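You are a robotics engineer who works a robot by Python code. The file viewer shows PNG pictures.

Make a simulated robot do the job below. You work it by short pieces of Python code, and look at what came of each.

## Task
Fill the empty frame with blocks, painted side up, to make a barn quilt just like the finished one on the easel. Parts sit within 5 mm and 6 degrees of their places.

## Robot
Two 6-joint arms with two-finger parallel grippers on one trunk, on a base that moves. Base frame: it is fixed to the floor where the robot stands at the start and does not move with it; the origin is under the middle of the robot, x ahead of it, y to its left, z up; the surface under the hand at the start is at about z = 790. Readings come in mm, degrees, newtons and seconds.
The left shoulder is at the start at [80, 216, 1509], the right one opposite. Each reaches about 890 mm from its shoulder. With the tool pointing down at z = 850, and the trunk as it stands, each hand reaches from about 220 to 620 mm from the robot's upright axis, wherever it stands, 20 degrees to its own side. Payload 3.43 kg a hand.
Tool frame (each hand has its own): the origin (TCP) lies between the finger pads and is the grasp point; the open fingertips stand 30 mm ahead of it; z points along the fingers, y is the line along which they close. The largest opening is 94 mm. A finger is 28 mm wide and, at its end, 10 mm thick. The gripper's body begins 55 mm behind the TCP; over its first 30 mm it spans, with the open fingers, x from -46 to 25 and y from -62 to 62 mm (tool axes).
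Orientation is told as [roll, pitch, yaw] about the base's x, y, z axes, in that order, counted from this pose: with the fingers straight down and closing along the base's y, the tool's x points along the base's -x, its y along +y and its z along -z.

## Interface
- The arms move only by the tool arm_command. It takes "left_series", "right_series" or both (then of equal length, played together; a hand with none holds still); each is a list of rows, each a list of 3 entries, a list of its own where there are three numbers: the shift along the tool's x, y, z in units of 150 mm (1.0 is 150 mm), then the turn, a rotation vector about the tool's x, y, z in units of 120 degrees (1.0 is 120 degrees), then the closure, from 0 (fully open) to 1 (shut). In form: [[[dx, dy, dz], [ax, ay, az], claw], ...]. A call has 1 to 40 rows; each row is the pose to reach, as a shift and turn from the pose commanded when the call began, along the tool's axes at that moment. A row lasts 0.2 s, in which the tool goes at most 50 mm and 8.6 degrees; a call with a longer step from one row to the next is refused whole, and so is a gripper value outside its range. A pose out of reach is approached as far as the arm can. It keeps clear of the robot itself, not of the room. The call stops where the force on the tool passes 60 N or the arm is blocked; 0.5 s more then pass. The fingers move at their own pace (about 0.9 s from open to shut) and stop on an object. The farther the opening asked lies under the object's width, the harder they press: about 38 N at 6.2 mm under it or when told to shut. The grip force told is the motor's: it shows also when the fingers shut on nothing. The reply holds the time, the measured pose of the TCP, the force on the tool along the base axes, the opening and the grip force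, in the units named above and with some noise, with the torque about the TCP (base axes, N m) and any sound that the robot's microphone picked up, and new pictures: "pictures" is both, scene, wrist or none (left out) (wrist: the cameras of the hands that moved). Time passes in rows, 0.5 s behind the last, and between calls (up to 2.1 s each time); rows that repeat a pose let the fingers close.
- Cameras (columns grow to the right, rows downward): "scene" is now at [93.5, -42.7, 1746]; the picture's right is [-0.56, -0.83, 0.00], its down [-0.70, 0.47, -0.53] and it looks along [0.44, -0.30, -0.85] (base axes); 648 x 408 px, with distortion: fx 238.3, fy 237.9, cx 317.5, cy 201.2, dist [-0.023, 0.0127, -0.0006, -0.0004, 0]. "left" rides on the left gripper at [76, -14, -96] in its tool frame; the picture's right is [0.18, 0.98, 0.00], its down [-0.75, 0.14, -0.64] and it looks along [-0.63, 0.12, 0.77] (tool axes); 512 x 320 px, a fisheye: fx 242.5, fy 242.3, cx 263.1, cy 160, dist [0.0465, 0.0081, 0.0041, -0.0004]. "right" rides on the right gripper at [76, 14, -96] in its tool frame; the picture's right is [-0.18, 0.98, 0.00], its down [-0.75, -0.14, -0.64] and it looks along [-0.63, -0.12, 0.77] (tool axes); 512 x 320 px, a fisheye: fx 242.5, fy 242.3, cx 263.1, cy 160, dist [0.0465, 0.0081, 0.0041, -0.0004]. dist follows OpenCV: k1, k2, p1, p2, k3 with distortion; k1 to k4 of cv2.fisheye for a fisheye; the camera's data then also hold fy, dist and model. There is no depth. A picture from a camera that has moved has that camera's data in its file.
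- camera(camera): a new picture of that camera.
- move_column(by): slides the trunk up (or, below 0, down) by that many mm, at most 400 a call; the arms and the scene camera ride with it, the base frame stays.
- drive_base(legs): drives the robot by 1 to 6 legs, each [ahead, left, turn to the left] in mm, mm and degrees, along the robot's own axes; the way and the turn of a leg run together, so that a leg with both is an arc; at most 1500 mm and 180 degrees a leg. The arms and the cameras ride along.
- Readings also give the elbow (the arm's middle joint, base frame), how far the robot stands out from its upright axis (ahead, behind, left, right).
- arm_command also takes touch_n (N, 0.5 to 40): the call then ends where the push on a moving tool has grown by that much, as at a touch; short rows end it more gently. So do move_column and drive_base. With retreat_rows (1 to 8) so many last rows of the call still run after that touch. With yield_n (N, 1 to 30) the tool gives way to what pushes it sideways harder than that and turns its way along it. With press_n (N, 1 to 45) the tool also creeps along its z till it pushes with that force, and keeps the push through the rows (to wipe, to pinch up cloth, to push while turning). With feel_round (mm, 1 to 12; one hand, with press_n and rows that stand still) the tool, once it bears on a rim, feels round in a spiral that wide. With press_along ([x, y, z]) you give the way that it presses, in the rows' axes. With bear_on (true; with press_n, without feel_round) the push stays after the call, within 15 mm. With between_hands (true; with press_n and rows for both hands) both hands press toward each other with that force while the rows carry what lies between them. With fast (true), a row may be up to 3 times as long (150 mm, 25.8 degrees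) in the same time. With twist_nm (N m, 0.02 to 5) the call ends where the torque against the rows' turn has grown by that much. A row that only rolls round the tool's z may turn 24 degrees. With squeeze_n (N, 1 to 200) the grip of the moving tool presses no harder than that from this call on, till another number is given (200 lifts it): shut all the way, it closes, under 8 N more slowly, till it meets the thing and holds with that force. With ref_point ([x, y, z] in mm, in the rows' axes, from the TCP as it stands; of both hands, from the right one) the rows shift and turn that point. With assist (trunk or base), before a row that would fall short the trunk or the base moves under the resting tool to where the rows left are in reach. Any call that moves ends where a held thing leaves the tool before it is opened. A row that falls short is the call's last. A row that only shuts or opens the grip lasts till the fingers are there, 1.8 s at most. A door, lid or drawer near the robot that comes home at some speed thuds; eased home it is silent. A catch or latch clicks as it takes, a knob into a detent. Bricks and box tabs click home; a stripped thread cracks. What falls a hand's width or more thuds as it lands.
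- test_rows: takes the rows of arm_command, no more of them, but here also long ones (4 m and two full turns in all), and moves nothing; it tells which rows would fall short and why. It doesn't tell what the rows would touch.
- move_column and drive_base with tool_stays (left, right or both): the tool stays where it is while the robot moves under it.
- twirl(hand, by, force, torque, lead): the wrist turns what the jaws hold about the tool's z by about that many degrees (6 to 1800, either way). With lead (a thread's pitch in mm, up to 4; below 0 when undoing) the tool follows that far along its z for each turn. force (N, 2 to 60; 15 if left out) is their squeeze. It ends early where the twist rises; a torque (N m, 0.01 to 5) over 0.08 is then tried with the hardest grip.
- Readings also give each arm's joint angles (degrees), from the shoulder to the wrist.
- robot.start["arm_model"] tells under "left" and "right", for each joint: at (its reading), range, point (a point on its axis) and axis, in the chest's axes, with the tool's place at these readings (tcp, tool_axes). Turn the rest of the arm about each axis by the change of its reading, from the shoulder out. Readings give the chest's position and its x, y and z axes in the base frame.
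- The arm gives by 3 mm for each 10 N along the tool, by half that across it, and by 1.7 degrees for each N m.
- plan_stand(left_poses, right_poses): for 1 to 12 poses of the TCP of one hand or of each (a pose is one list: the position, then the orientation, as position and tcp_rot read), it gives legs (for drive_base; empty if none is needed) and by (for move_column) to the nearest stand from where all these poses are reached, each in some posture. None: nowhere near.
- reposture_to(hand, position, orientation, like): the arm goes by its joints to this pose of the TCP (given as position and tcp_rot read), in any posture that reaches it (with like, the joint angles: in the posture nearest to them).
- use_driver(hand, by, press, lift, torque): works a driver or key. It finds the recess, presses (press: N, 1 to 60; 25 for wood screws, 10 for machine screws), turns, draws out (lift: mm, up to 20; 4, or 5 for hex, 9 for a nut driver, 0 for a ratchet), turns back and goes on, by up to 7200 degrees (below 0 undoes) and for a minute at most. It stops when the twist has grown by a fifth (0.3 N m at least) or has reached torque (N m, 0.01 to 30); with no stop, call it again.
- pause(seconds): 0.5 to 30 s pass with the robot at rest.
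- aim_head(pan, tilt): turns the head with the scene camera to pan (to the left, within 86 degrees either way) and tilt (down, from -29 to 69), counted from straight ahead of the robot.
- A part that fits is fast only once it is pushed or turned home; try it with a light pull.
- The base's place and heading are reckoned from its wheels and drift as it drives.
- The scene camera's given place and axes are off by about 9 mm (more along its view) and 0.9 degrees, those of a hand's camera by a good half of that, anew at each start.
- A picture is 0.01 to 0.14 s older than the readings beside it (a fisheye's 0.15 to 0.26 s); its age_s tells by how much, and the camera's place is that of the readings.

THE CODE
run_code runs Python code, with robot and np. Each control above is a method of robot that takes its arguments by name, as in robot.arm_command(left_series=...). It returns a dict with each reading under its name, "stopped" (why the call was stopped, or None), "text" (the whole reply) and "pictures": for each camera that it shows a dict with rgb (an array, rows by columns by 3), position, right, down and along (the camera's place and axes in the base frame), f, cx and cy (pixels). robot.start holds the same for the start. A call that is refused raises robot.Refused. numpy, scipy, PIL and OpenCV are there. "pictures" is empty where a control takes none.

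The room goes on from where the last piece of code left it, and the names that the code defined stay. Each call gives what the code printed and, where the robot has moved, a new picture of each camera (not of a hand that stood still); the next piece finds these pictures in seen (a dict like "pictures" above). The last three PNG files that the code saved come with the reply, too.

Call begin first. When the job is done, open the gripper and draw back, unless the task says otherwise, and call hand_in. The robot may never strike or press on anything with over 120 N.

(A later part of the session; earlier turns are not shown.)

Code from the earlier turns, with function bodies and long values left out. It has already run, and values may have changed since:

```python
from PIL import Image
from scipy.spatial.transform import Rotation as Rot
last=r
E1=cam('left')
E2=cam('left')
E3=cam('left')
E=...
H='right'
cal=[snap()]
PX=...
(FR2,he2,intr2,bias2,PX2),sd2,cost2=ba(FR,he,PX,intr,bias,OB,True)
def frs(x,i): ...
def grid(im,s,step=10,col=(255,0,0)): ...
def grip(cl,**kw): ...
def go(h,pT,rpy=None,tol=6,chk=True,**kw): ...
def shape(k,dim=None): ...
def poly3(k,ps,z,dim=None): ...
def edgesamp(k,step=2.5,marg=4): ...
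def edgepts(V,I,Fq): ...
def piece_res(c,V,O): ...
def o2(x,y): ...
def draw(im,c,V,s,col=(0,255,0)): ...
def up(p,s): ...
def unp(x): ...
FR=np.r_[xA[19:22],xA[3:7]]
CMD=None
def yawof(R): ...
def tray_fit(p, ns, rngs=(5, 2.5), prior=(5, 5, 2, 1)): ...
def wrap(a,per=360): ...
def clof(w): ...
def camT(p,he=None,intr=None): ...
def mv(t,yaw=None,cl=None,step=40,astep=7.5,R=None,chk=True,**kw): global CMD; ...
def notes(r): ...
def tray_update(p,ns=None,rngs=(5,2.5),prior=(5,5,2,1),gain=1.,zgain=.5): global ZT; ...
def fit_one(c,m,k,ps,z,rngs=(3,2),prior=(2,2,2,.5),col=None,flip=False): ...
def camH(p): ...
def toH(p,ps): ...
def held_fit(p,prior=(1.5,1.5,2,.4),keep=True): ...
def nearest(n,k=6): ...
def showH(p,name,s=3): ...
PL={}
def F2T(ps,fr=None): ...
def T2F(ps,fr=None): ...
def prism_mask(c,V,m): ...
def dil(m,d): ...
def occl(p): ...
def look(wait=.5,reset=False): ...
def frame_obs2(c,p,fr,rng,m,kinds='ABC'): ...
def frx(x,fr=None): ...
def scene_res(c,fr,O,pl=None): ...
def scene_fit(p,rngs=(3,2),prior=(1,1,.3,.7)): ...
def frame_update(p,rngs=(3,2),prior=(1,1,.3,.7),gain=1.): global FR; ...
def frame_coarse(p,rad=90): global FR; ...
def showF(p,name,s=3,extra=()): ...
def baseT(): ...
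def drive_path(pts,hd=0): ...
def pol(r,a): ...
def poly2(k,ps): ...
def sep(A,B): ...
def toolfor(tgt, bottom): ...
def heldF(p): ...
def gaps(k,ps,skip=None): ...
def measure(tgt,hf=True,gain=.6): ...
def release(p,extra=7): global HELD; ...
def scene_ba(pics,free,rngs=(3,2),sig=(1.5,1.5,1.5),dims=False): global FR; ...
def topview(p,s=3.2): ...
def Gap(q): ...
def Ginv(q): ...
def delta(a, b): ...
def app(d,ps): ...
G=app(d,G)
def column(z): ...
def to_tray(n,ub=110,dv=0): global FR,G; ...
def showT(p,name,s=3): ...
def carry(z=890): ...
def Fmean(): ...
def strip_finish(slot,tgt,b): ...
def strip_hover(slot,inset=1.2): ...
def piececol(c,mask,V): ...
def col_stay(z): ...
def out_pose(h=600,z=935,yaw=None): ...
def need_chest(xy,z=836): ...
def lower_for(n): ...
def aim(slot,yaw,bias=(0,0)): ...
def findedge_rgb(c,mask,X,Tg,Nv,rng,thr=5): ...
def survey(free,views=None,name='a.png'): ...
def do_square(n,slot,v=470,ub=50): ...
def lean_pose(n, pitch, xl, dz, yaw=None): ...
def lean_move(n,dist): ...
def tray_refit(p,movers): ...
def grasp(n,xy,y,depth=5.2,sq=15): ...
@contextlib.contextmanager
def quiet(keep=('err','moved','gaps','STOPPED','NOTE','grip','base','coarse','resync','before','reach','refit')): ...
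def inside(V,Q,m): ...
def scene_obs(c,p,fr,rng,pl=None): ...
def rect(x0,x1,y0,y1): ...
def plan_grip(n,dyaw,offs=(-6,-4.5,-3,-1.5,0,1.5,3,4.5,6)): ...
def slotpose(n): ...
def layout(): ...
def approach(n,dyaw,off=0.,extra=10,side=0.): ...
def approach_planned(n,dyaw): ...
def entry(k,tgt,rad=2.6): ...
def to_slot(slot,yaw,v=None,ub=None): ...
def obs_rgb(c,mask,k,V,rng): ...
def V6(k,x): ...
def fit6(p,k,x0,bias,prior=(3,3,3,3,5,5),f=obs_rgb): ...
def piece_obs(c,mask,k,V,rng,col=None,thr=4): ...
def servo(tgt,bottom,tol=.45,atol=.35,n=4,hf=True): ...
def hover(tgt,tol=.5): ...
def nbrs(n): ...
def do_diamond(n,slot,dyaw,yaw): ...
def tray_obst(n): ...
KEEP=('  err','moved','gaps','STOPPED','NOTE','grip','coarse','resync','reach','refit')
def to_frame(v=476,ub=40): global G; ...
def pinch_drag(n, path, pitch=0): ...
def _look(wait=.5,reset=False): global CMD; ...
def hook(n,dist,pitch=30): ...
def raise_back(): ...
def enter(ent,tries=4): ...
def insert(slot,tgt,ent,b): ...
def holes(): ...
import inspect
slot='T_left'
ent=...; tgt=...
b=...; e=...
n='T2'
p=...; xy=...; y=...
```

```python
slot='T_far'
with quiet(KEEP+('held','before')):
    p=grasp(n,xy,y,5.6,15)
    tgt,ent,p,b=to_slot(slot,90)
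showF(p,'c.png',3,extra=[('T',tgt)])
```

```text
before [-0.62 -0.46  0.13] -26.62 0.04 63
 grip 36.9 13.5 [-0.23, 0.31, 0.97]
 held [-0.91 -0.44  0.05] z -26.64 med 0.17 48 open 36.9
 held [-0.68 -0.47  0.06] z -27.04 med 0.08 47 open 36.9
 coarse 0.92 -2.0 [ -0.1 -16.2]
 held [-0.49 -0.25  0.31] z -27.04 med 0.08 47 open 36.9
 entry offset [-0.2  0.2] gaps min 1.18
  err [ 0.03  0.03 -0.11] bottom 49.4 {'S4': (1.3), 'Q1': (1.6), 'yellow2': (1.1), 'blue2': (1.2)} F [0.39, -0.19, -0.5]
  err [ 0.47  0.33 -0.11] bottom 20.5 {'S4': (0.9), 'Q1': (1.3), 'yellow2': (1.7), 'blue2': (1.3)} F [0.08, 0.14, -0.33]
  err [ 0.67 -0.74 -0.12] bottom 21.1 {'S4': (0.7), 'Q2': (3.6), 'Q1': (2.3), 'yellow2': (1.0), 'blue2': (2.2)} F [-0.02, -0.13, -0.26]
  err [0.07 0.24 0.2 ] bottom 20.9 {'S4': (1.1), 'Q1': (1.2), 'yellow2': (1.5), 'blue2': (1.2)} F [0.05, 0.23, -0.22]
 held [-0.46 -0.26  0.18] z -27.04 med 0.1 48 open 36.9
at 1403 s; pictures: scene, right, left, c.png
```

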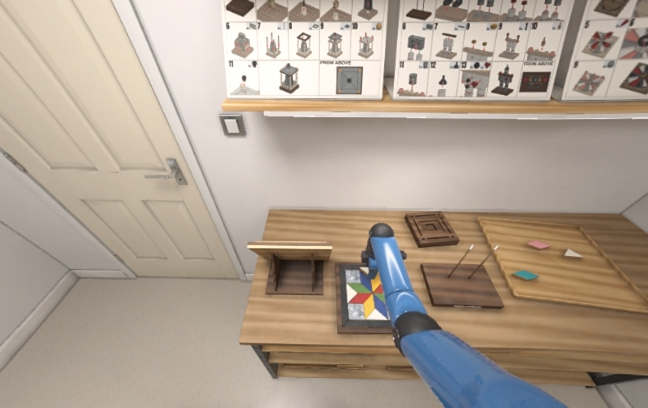

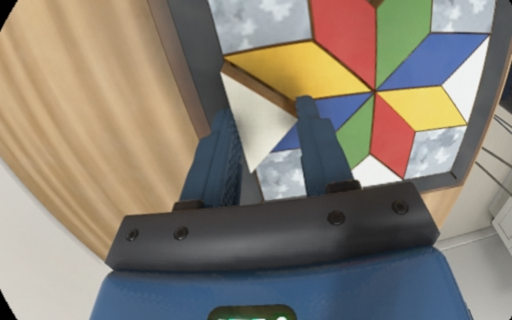

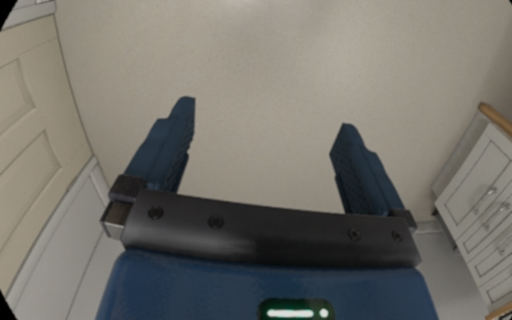

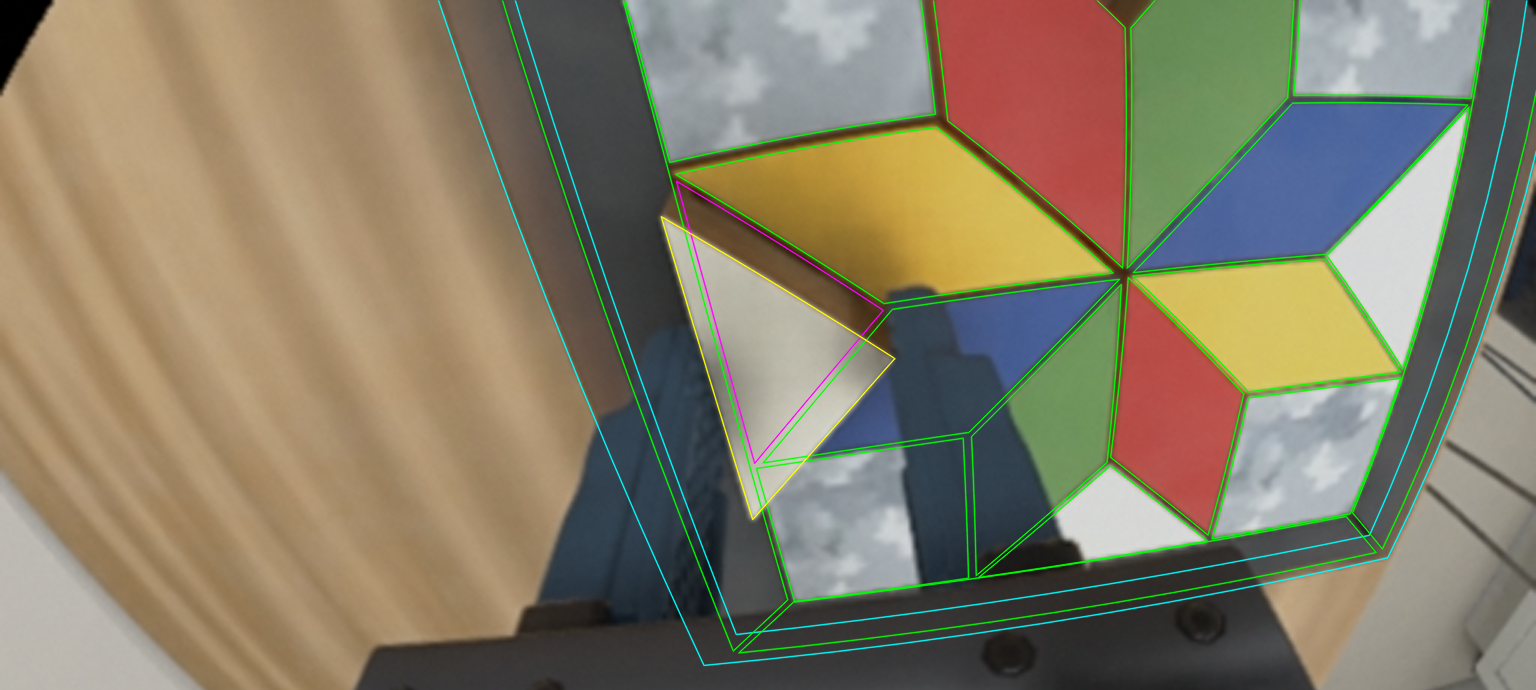

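```python
with quiet(KEEP+('held','before')):
    n=insert(slot,tgt,ent,b)
    SV=survey([n],name='a.png')
holes()
```

```text
err [0.18 0.23 0.21] bottom 20.8 {'S4': (1.0), 'Q1': (1.2), 'yellow2': (1.6), 'blue2': (1.3)} F [0.19, -0.48, -0.13]
  err [-0.26  0.05  0.21] bottom 13.7 {'S4': (1.4), 'Q1': (1.4), 'yellow2': (1.2), 'blue2': (1.1)} F [-0.48, 0.11, -0.28]
 held [-0.45 -0.26  0.19] z -27.04 med 0.12 48 open 36.9
  err [0.3  0.41 0.22] bottom 5.8 {'S4': (0.6), 'Q1': (1.3), 'yellow2': (1.8), 'blue2': (1.5)} F [-0.42, 0.02, 0.02]
 T2      T_far      moved [-0.1   0.64 -0.14] off slot [0.07 2.19 0.2 ] sd [0.16 0.22 0.39] pts 101
   gaps {'S4': 0.8, 'Q1': 0.7, 'yellow2': 2.1, 'blue2': 1.0}
 layout min gap 1.14
T_right [-0.13 -0.08  0.16] {'S_right': 1.14, 'D5_green': 1.31, 'D6_red': 1.24}
at 1416 s; pictures: scene, right, a.png
```

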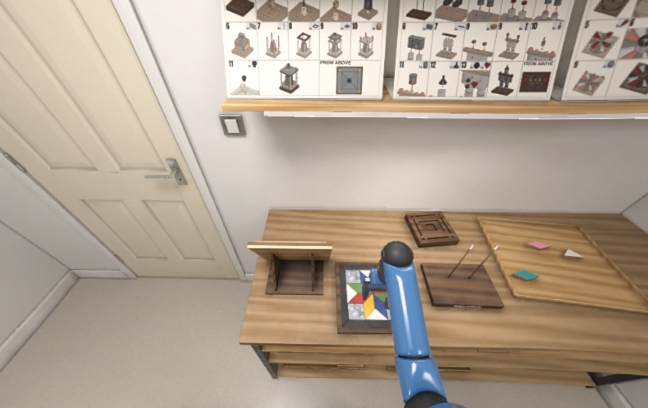

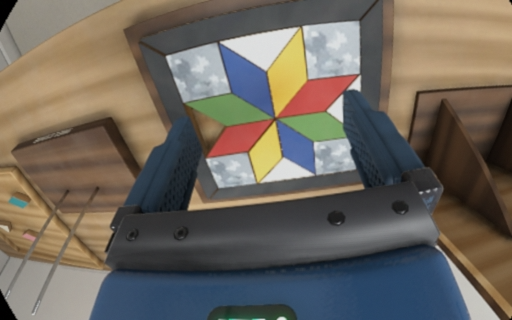

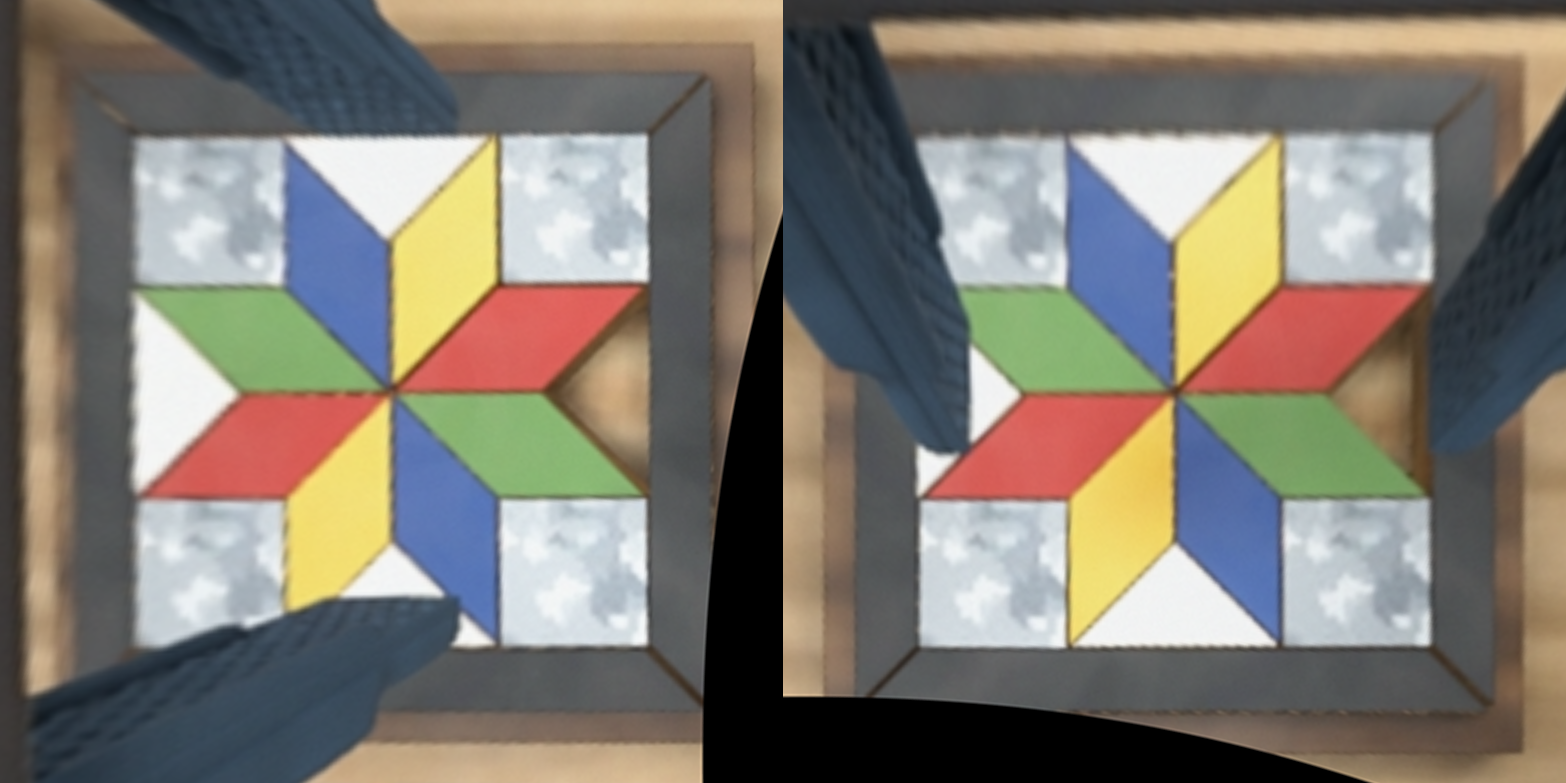

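```python
n='T4'
with quiet(KEEP+('held','before')):
    to_tray(n,ub=118); lower_for(n)
    p,(xy,y)=approach_planned(n,0)
showT(p,'a.png'); print(xy,y,last['chest position'])
```

```text
reach 574 1379.0319352791698
 grip plan {'off': 0, 'side': (0.0), 'extra': (10.0), 'clear': (5.0), 'by': ('pink', 'pink')}
[ 517.5885213  -823.01051767] -118.29033012030125 [-158.9, -358.9, 1380.8]
at 1434 s; pictures: scene, right, left, a.png
```

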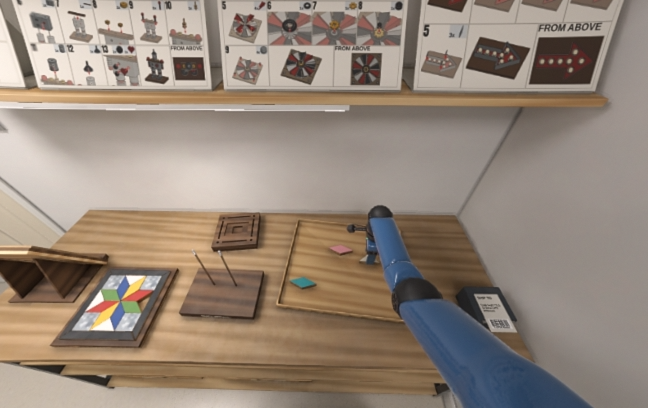

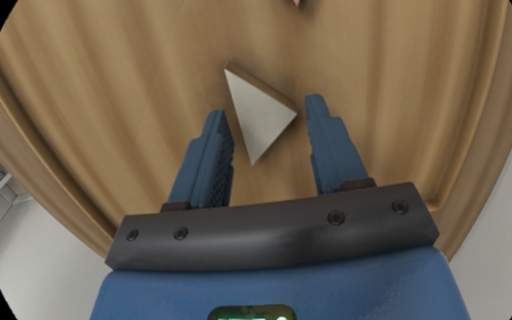

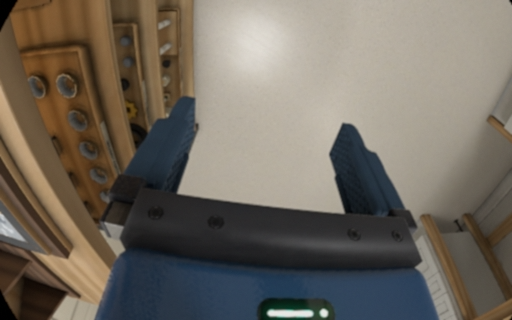

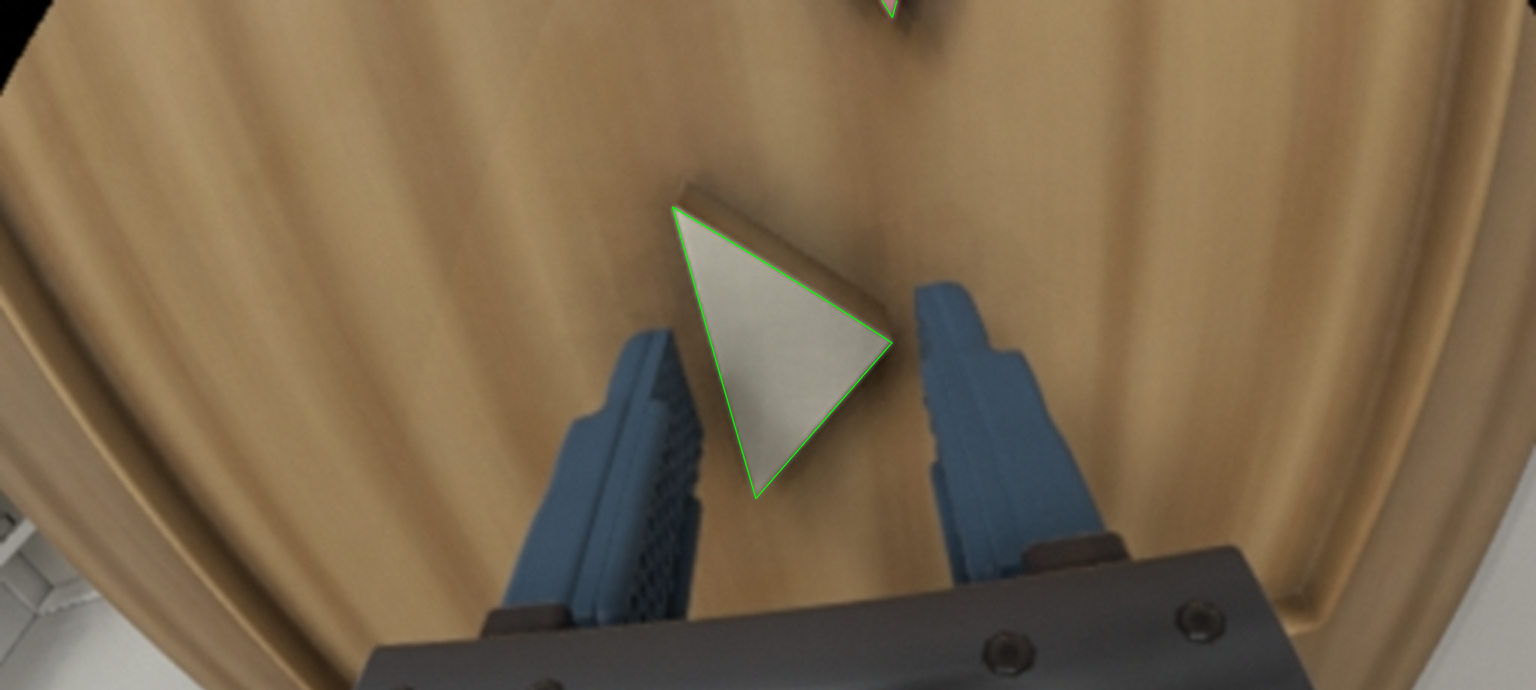

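```python
slot='T_right'
with quiet(KEEP+('held','before')):
    p=grasp(n,xy,y,5.6,15)
    tgt,ent,p,b=to_slot(slot,0)
showF(p,'c.png',3,extra=[('T',tgt)])
```

```text
before [-0.31  0.2   0.13] -25.85 0.04 63
 grip 37.0 13.6 [-0.21, 0.03, 0.6]
 held [-0.35 -0.44  0.05] z -25.87 med 0.17 47 open 37.0
 held [-0.12 -0.46  0.08] z -26.28 med 0.08 47 open 37.0
 coarse 0.92 -1.0 [  2.9 -16.4]
 held [ 0.04 -0.25  0.28] z -26.27 med 0.06 47 open 37.0
 entry offset [0. 0.] gaps min 1.14
  err [-1.66 -1.58  0.28] bottom 48.6 {'S2': (-0.6), 'Q3': (1.7), 'red1': (3.5), 'green1': (1.2)} F [-0.19, 0.27, -0.13]
  err [-0.25  0.48 -0.24] bottom 21.0 {'S2': (1.5), 'Q2': (3.5), 'Q3': (1.8), 'red1': (1.0), 'green1': (0.6)} F [-0.16, -0.26, -0.2]
  err [0.5  0.01 0.29] bottom 21.3 {'S2': (1.0), 'Q2': (2.5), 'Q3': (2.7), 'red1': (0.8), 'green1': (1.7)} F [-0.36, 0.23, 0.27]
  err [ 0.52  0.1  -0.24] bottom 21.1 {'S2': (1.1), 'Q2': (2.7), 'Q3': (2.5), 'red1': (0.7), 'green1': (1.4)} F [-0.04, 0.12, -0.15]
  err [ 0.56  0.09 -0.23] bottom 21.1 {'S2': (1.1), 'Q2': (2.6), 'Q3': (2.6), 'red1': (0.7), 'green1': (1.5)} F [-0.08, -0.09, -0.25]
  err [-0.24  0.04  0.3 ] bottom 21.6 {'S2': (1.0), 'Q2': (3.3), 'Q3': (1.9), 'red1': (1.3), 'green1': (1.1)} F [0.13, -0.18, -0.21]
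 held [ 0.1  -0.31  0.13] z -26.27 med 0.15 48 open 37.0
at 1462 s; pictures: scene, right, left, c.png
```

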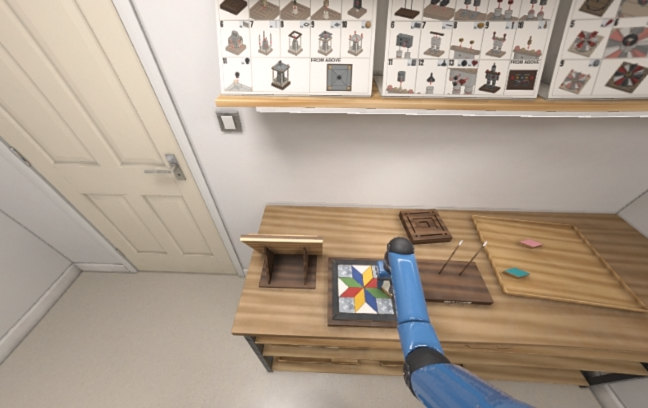

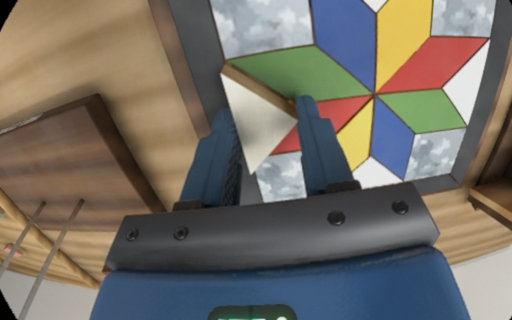

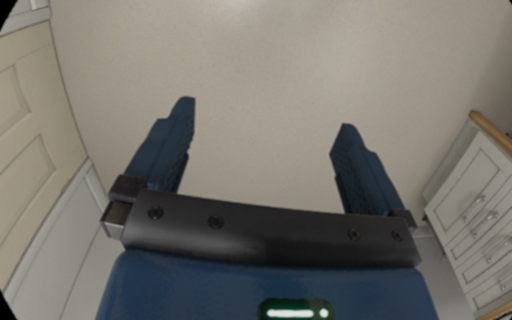

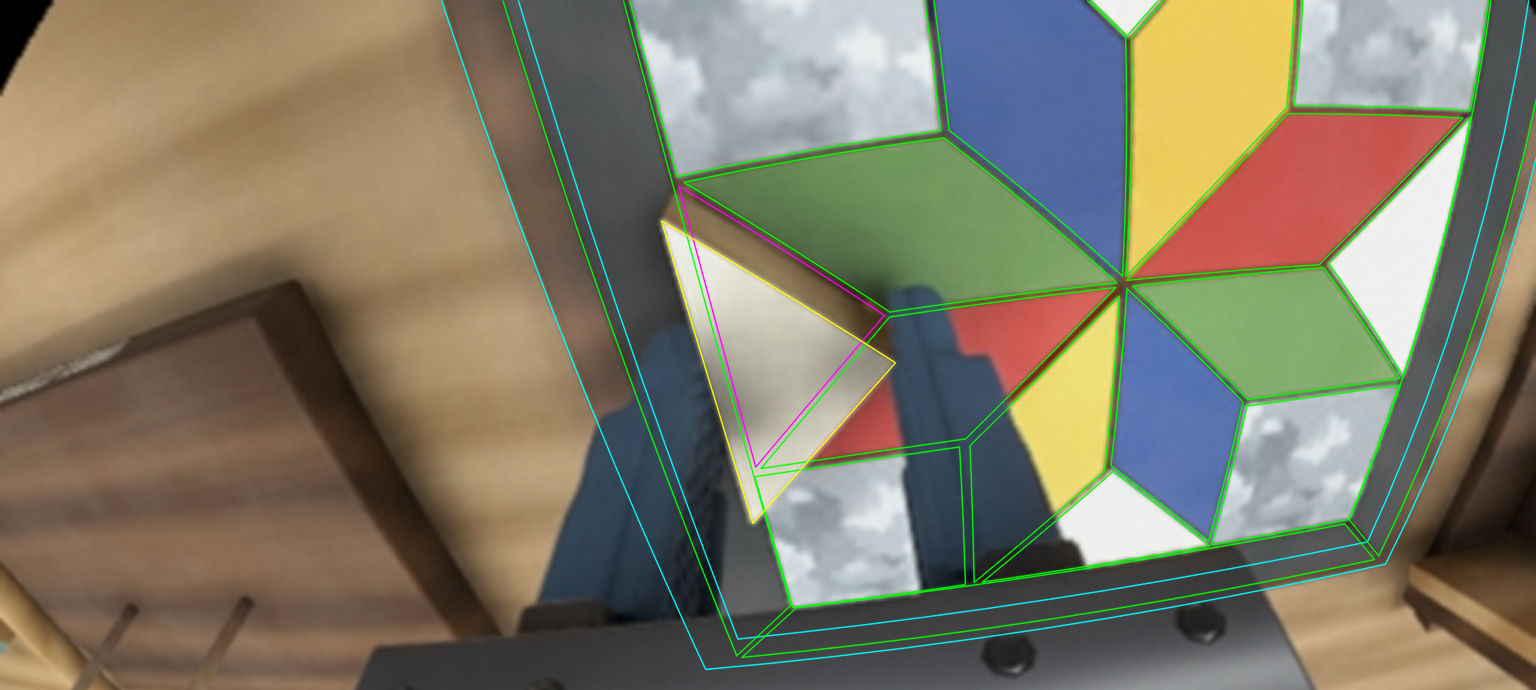

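```python
with quiet(KEEP+('held','before')):
    n=insert(slot,tgt,ent,b)
    SV=survey([n],name='a.png')
```

```text
err [-0.24  0.01  0.29] bottom 21.6 {'S2': (1.0), 'Q2': (3.3), 'Q3': (1.9), 'red1': (1.3), 'green1': (1.1)} F [0.3, 0.05, -0.14]
  err [ 0.22 -0.83  0.31] bottom 12.9 {'S2': (0.1), 'Q2': (2.8), 'Q3': (2.6), 'red1': (1.6), 'green1': (2.0)} F [-0.13, -0.2, 0.2]
 held [ 0.13 -0.26  0.17] z -26.27 med 0.18 47 open 37.0
  err [ 0.03 -0.56  0.3 ] bottom 6.6 {'S2': (0.4), 'Q2': (3.0), 'Q3': (2.2), 'red1': (1.6), 'green1': (1.7)} F [-0.25, 0.09, -0.3]
 T4      T_right    moved [-0.   -0.06 -0.15] off slot [-0.11 -0.69  0.31] sd [0.17 0.11 0.27] pts 100
   gaps {'S2': 0.4, 'Q2': 3.1, 'Q3': 2.2, 'red1': 1.7, 'green1': 1.8}
at 1477 s; pictures: scene, right, a.png
```

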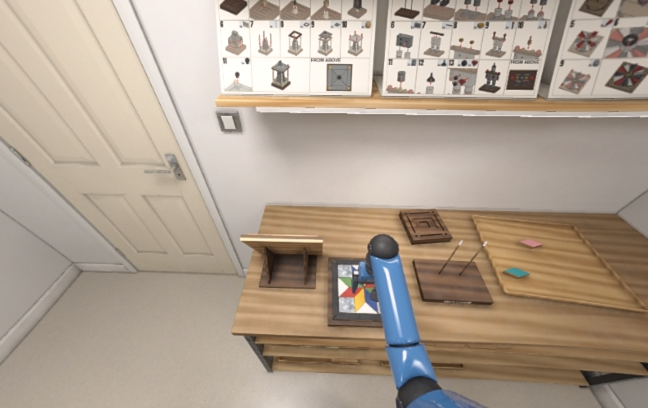

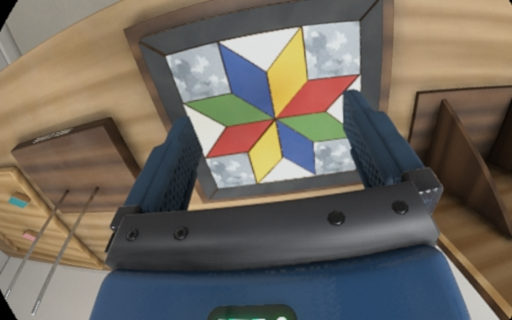

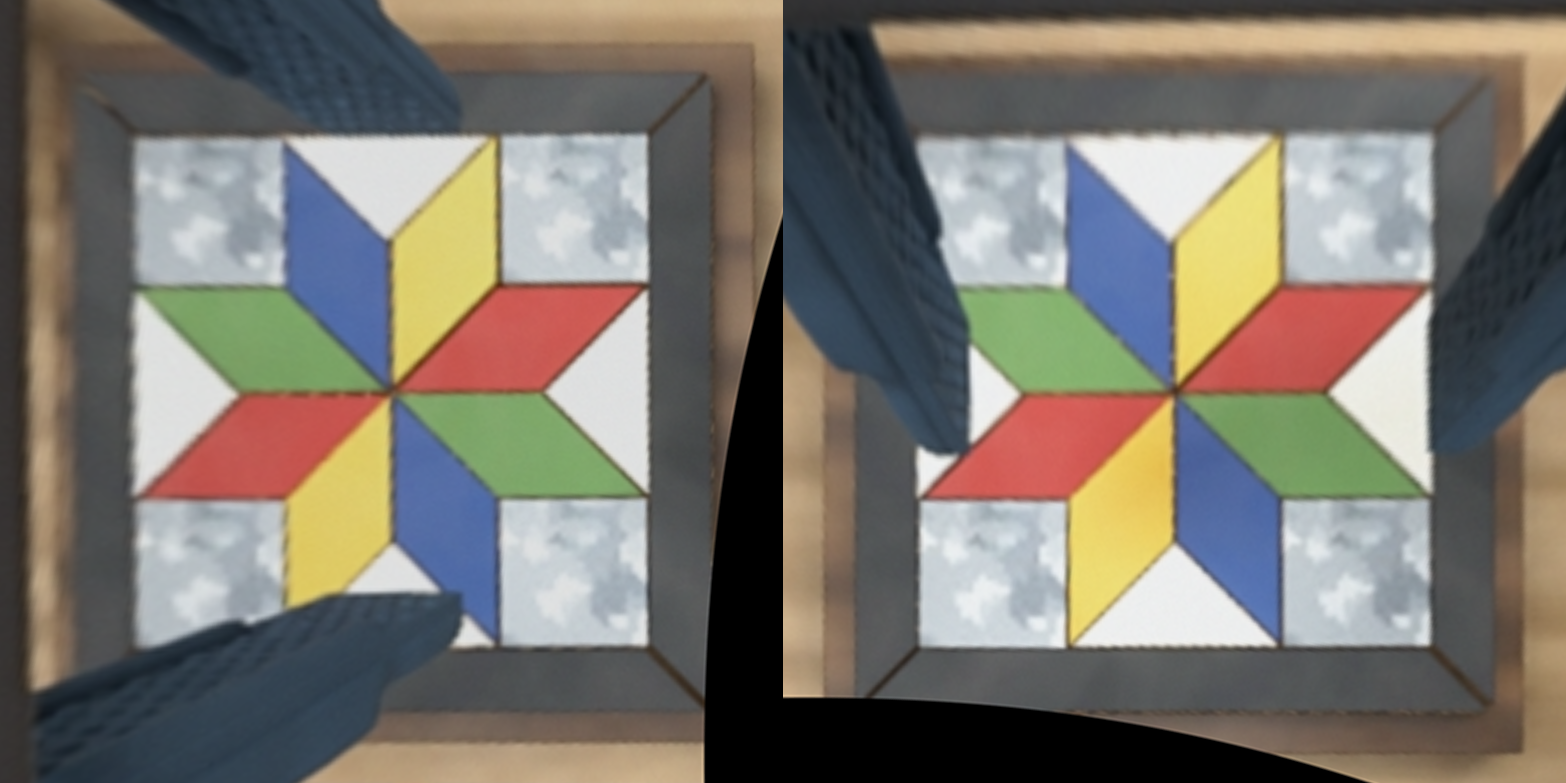

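```python
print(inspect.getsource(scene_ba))
def ispic(v): return isinstance(v,dict) and 'rgb' in v
names=[]
for k,v in list(globals().items()):
    if ispic(v): names.append((k,v['rgb'].shape[:2]))
    elif isinstance(v,(list,tuple)) and len(v) and ispic(v[0]): names.append((k,'list',len(v)))
    elif isinstance(v,dict) and len(v) and any(ispic(x) for x in v.values()): names.append((k,'dict',list(v.keys())[:6]))
print(names)
import os; print([f for f in os.listdir('.') if f.endswith('.png')])
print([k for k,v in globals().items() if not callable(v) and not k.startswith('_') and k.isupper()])
```

```text
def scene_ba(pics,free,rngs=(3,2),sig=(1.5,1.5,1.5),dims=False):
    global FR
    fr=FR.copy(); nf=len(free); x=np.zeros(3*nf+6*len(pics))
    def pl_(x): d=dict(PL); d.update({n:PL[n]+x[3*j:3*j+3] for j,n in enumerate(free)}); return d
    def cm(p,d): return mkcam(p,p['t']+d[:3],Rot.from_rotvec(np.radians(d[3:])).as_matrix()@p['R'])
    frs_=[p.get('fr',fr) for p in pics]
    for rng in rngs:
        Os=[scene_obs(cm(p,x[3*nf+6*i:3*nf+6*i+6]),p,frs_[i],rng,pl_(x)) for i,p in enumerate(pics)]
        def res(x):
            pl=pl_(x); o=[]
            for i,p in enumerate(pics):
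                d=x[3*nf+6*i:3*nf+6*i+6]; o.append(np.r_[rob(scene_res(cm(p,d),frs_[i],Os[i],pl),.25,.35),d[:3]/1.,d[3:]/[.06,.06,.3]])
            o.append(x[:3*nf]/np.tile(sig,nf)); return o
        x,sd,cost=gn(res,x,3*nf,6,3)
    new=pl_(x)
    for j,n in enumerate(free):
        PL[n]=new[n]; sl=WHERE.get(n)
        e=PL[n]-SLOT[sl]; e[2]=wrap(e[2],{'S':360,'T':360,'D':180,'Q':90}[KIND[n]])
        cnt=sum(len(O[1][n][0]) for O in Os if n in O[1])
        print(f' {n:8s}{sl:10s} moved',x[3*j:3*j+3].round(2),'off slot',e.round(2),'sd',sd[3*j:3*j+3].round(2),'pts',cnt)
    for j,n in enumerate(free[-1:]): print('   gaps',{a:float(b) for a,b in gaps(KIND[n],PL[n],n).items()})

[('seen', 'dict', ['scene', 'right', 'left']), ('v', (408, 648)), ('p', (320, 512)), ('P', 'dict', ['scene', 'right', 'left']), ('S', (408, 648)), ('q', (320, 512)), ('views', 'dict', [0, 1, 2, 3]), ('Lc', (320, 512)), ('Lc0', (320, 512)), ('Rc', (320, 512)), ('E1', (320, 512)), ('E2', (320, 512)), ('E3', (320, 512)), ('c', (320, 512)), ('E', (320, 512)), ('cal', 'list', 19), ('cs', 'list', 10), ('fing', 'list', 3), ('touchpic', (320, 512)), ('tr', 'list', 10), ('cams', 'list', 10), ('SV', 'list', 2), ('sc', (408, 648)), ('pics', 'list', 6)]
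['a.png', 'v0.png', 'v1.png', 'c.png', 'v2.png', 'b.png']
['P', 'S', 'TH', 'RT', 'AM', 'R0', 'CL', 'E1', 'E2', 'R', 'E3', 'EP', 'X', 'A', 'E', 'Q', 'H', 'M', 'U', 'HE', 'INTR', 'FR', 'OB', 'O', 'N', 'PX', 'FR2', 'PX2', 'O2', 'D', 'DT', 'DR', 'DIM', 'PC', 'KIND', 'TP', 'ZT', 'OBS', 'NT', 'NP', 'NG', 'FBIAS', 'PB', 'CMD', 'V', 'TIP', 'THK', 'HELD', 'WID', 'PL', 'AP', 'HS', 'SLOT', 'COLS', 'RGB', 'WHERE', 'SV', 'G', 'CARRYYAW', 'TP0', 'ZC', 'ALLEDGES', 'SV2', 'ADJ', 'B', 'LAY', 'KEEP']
at 1477 s; pictures: none, as the robot has not moved
```

```python
ALLEDGES=True
with quiet(KEEP+('held','before')):
    pics=[]
    for (du,dv,z,y) in [(-58,0,950,0),(-30,-30,930,45),(0,-60,950,90),(20,-40,930,120),(-70,-20,925,0)]:
        mv([*F2T([du,dv,0])[:2],z],y+FR[2],cl=0,step=35); p=look(); frame_update(p,(4,2),(2,2,.5,1)); pics.append(p)
scene_ba(pics,list(PL))
ims=[Image.fromarray(x['rgb']).resize((768,480),Image.LANCZOS) for x in (E1,E2,E3,E)]
W=Image.new('RGB',(1536,960))
for i,im in enumerate(ims): W.paste(im,(768*(i%2),480*(i//2)))
W.save('b.png')
Image.fromarray(np.hstack([topview(p,2.1) for p in (pics[1],pics[3],pics[4])])).save('a.png')
```

```text
S2      S_right    moved [ 1.32  0.44 -0.34] off slot [ 1.43  0.44 -0.21] sd [0.27 0.09 0.07] pts 450
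 S1      S_left     moved [-0.34  0.06  0.11] off slot [ 0.15 -0.25 -0.03] sd [0.31 0.13 0.1 ] pts 300
 S3      S_near     moved [ 0.81  0.56 -0.05] off slot [0.95 1.13 0.07] sd [0.1  0.3  0.07] pts 426
 S4      S_far      moved [-0.78 -0.23  0.7 ] off slot [-0.88 -0.28  0.52] sd [0.12 0.4  0.1 ] pts 270
 Q2      Q_fr       moved [0.03 0.06 0.02] off slot [ 0.63 -0.87  0.41] sd [0.12 0.13 0.23] pts 296
 Q1      Q_fl       moved [ 0.03 -0.18 -0.02] off slot [-0.22  0.37  0.19] sd [0.15 0.15 0.33] pts 228
 Q3      Q_nr       moved [0.03 0.08 0.03] off slot [-0.03 -0.27  0.39] sd [0.12 0.11 0.2 ] pts 318
 Q4      Q_nl       moved [0.22 0.02 0.07] off slot [-0.39  0.32 -0.19] sd [0.13 0.12 0.24] pts 277
 yellow2 D7_yellow  moved [ 0.68 -0.04  0.38] off slot [1.5  0.1  0.77] sd [0.17 0.12 0.16] pts 341
 red1    D6_red     moved [ 0.13 -1.27 -0.15] off slot [-0.22 -1.28  0.17] sd [0.12 0.17 0.16] pts 360
 yellow1 D3_yellow  moved [-0.18  0.25  0.65] off slot [-0.97 -0.05  0.68] sd [0.16 0.11 0.14] pts 338
 green1  D5_green   moved [-0.82 -1.66  0.11] off slot [-0.93 -1.7   0.33] sd [0.13 0.19 0.18] pts 360
 red2    D2_red     moved [-0.46  0.35  0.45] off slot [-0.85 -0.65  0.09] sd [0.15 0.19 0.21] pts 301
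 blue1   D4_blue    moved [0.58 0.   0.65] off slot [-0.11 -0.02  1.07] sd [0.21 0.16 0.22] pts 328
 blue2   D0_blue    moved [-1.07 -0.7   0.57] off slot [-2.2  -0.28  0.89] sd [0.21 0.16 0.22] pts 339
 green2  D1_green   moved [ 0.79  0.99 -0.47] off slot [-0.08  1.62 -0.02] sd [0.15 0.19 0.21] pts 306
 T3      T_near     moved [0.16 0.05 0.01] off slot [ 0.18 -0.49  0.12] sd [0.1  0.13 0.17] pts 244
 T1      T_left     moved [ 0.16 -0.06 -0.11] off slot [-1.1   0.6  -0.13] sd [0.18 0.13 0.26] pts 200
 T2      T_far      moved [-0.18 -0.05 -0.01] off slot [-0.12  2.14  0.19] sd [0.12 0.17 0.25] pts 238
 T4      T_right    moved [-0.01  0.17 -0.08] off slot [-0.12 -0.52  0.23] sd [0.14 0.09 0.15] pts 290
   gaps {'S2': -0.0, 'Q2': 3.1, 'Q3': 2.1, 'red1': 0.7, 'green1': 1.0}
at 1489 s; pictures: scene, right, b.png, a.png
```

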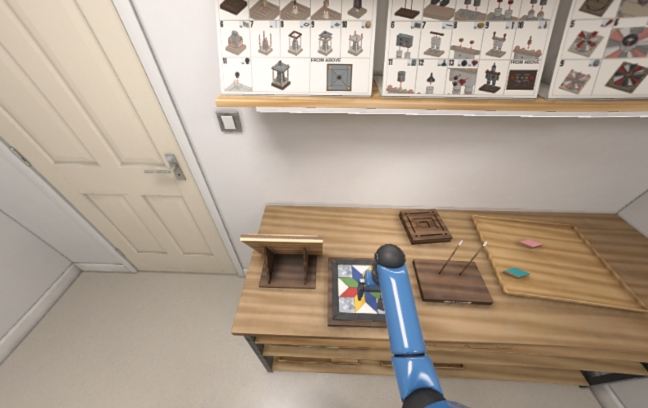

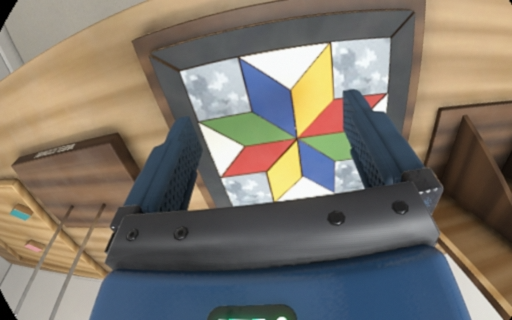

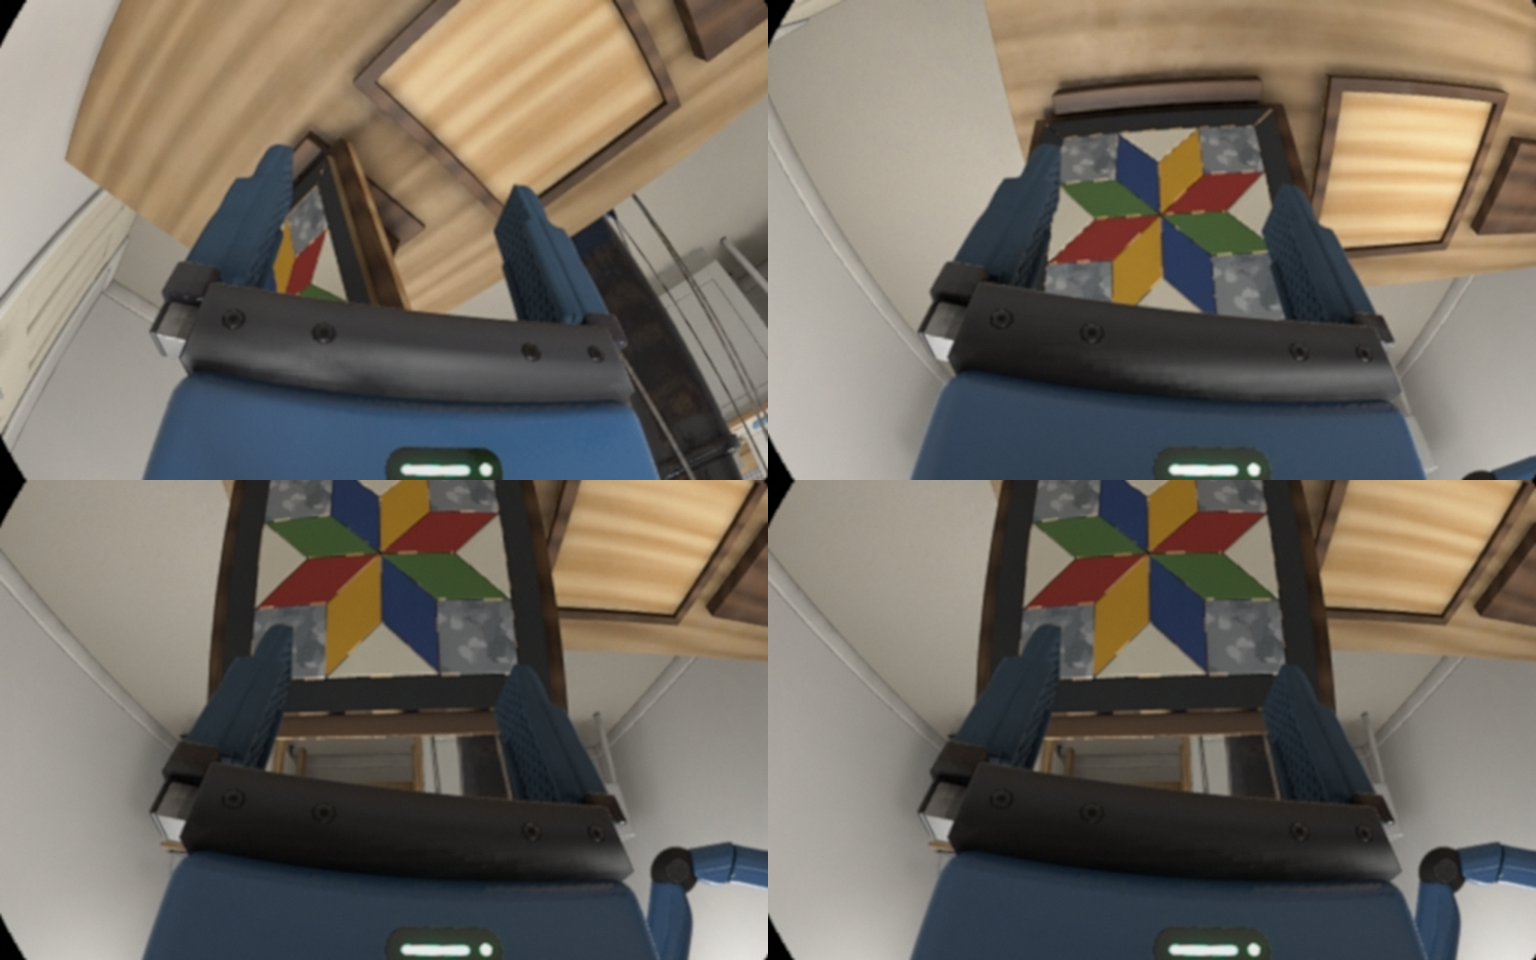

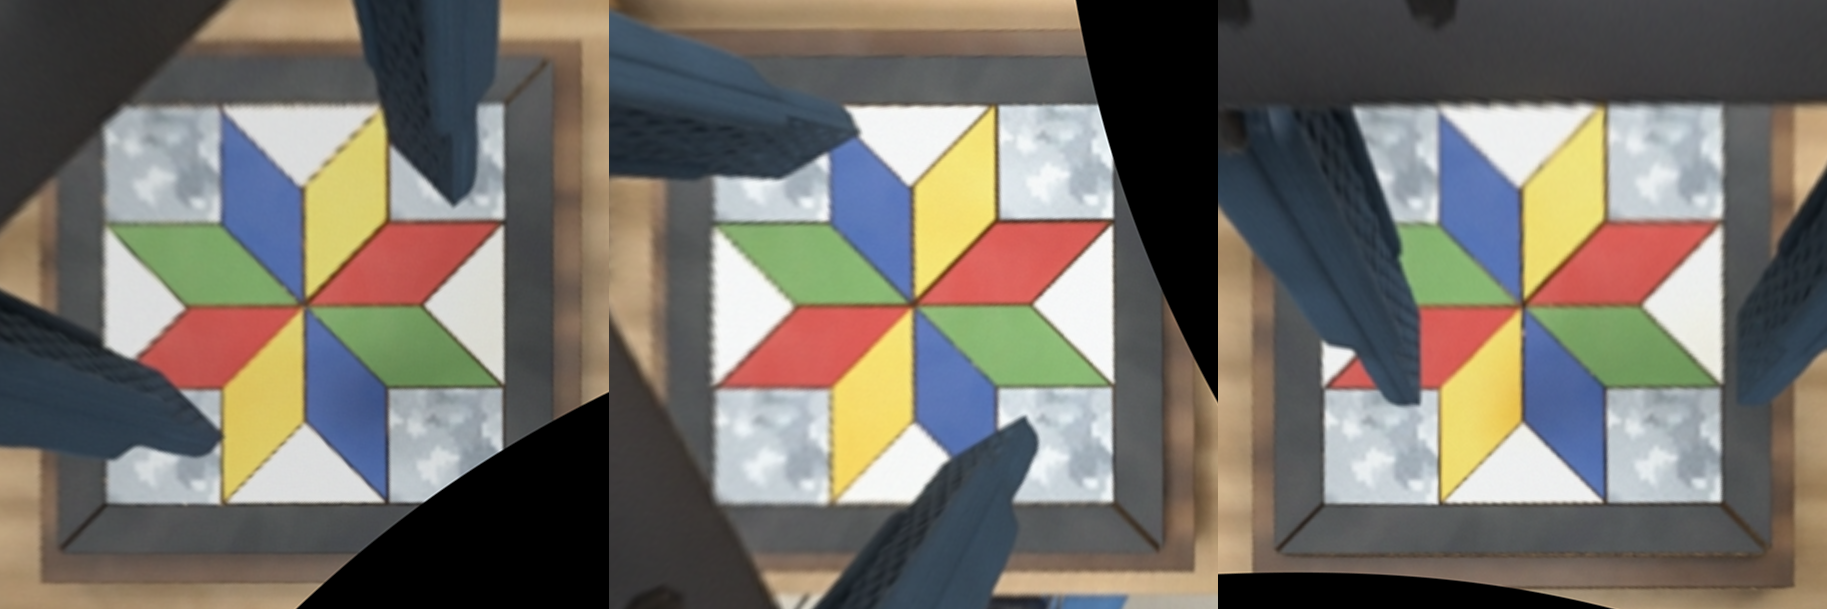

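```python
ALLEDGES=False
for i,c_ in enumerate(cal):
    print(i,{k:(np.round(v,1) if isinstance(v,(np.ndarray,list,float)) and np.size(v)<8 else None) for k,v in c_.items() if k in ('t','time','cam','name','position')}, np.round(Rot.from_matrix(c_['R']).as_euler('xyz',degrees=True),0) if 'R' in c_ else '')
print(cal[0].keys()); print(FR, G, Ginv(FR[:3]) , PX if np.size(PX)<20 else '', FR2 if np.size(FR2)<20 else '')
W=Image.new('RGB',(5*384,4*240))
for i,c_ in enumerate(cal): W.paste(Image.fromarray(c_['rgb']).resize((384,240),Image.LANCZOS),(384*(i%5),240*(i//5)))
W.save('a.png')
W=Image.new('RGB',(1296,816)); W.paste(Image.fromarray(robot.start['pictures']['scene']['rgb']).resize((1296,816),Image.LANCZOS),(0,0)); W.save('b.png')
```

```text
0 {'position': array([ 561.2,   44.8, 1036.7])} 
1 {'position': array([ 630.8,   23.7, 1025.8])} 
2 {'position': array([541.2, -27.8, 998.1])} 
3 {'position': array([ 585.1,  -35.6, 1055.7])} 
4 {'position': array([ 625.7, -118.1, 1065.9])} 
5 {'position': array([ 721.1, -122. , 1056.3])} 
6 {'position': array([ 779.9,  -85.7, 1046.3])} 
7 {'position': array([651.4, -61.7, 985.5])} 
8 {'position': array([ 612.8,   61.8, 1078.4])} 
9 {'position': array([ 664.2,  103.8, 1055.6])} 
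10 {'position': array([ 745.3,   95.1, 1067. ])} 
11 {'position': array([ 804.2,   26.8, 1057.1])} 
12 {'position': array([809.2, -44.6, 999.4])} 
13 {'position': array([711.9,  57.6, 974.9])} 
14 {'position': array([ 600.9,   41.4, 1035.3])} 
15 {'position': array([ 598.7,   61. , 1047.5])} 
16 {'position': array([ 587.6,   28.6, 1038.5])} 
17 {'position': array([657.9, -33.4, 967.4])} 
18 {'position': array([617.7, 111.3, 966. ])} 
dict_keys(['position', 'right', 'down', 'along', 'f', 'cx', 'cy', 'fy', 'dist', 'model', 'age_s', 'rgb', 'tcp', 'Rt', 'q', 'open', 'base', 'chest', 'F'])
[672.78329568  52.56251665 -23.11513946 237.23072198  16.1314466  799.84116986 809.09581252] [ 19.59314812   5.25027441 -22.84022131] [583.60924534 297.14653942]  [648.52709758 256.2541664   -0.05566455 237.9453204   16.29969852 792.8195032  801.83722748]
at 1489 s; pictures: a.png, b.png
```

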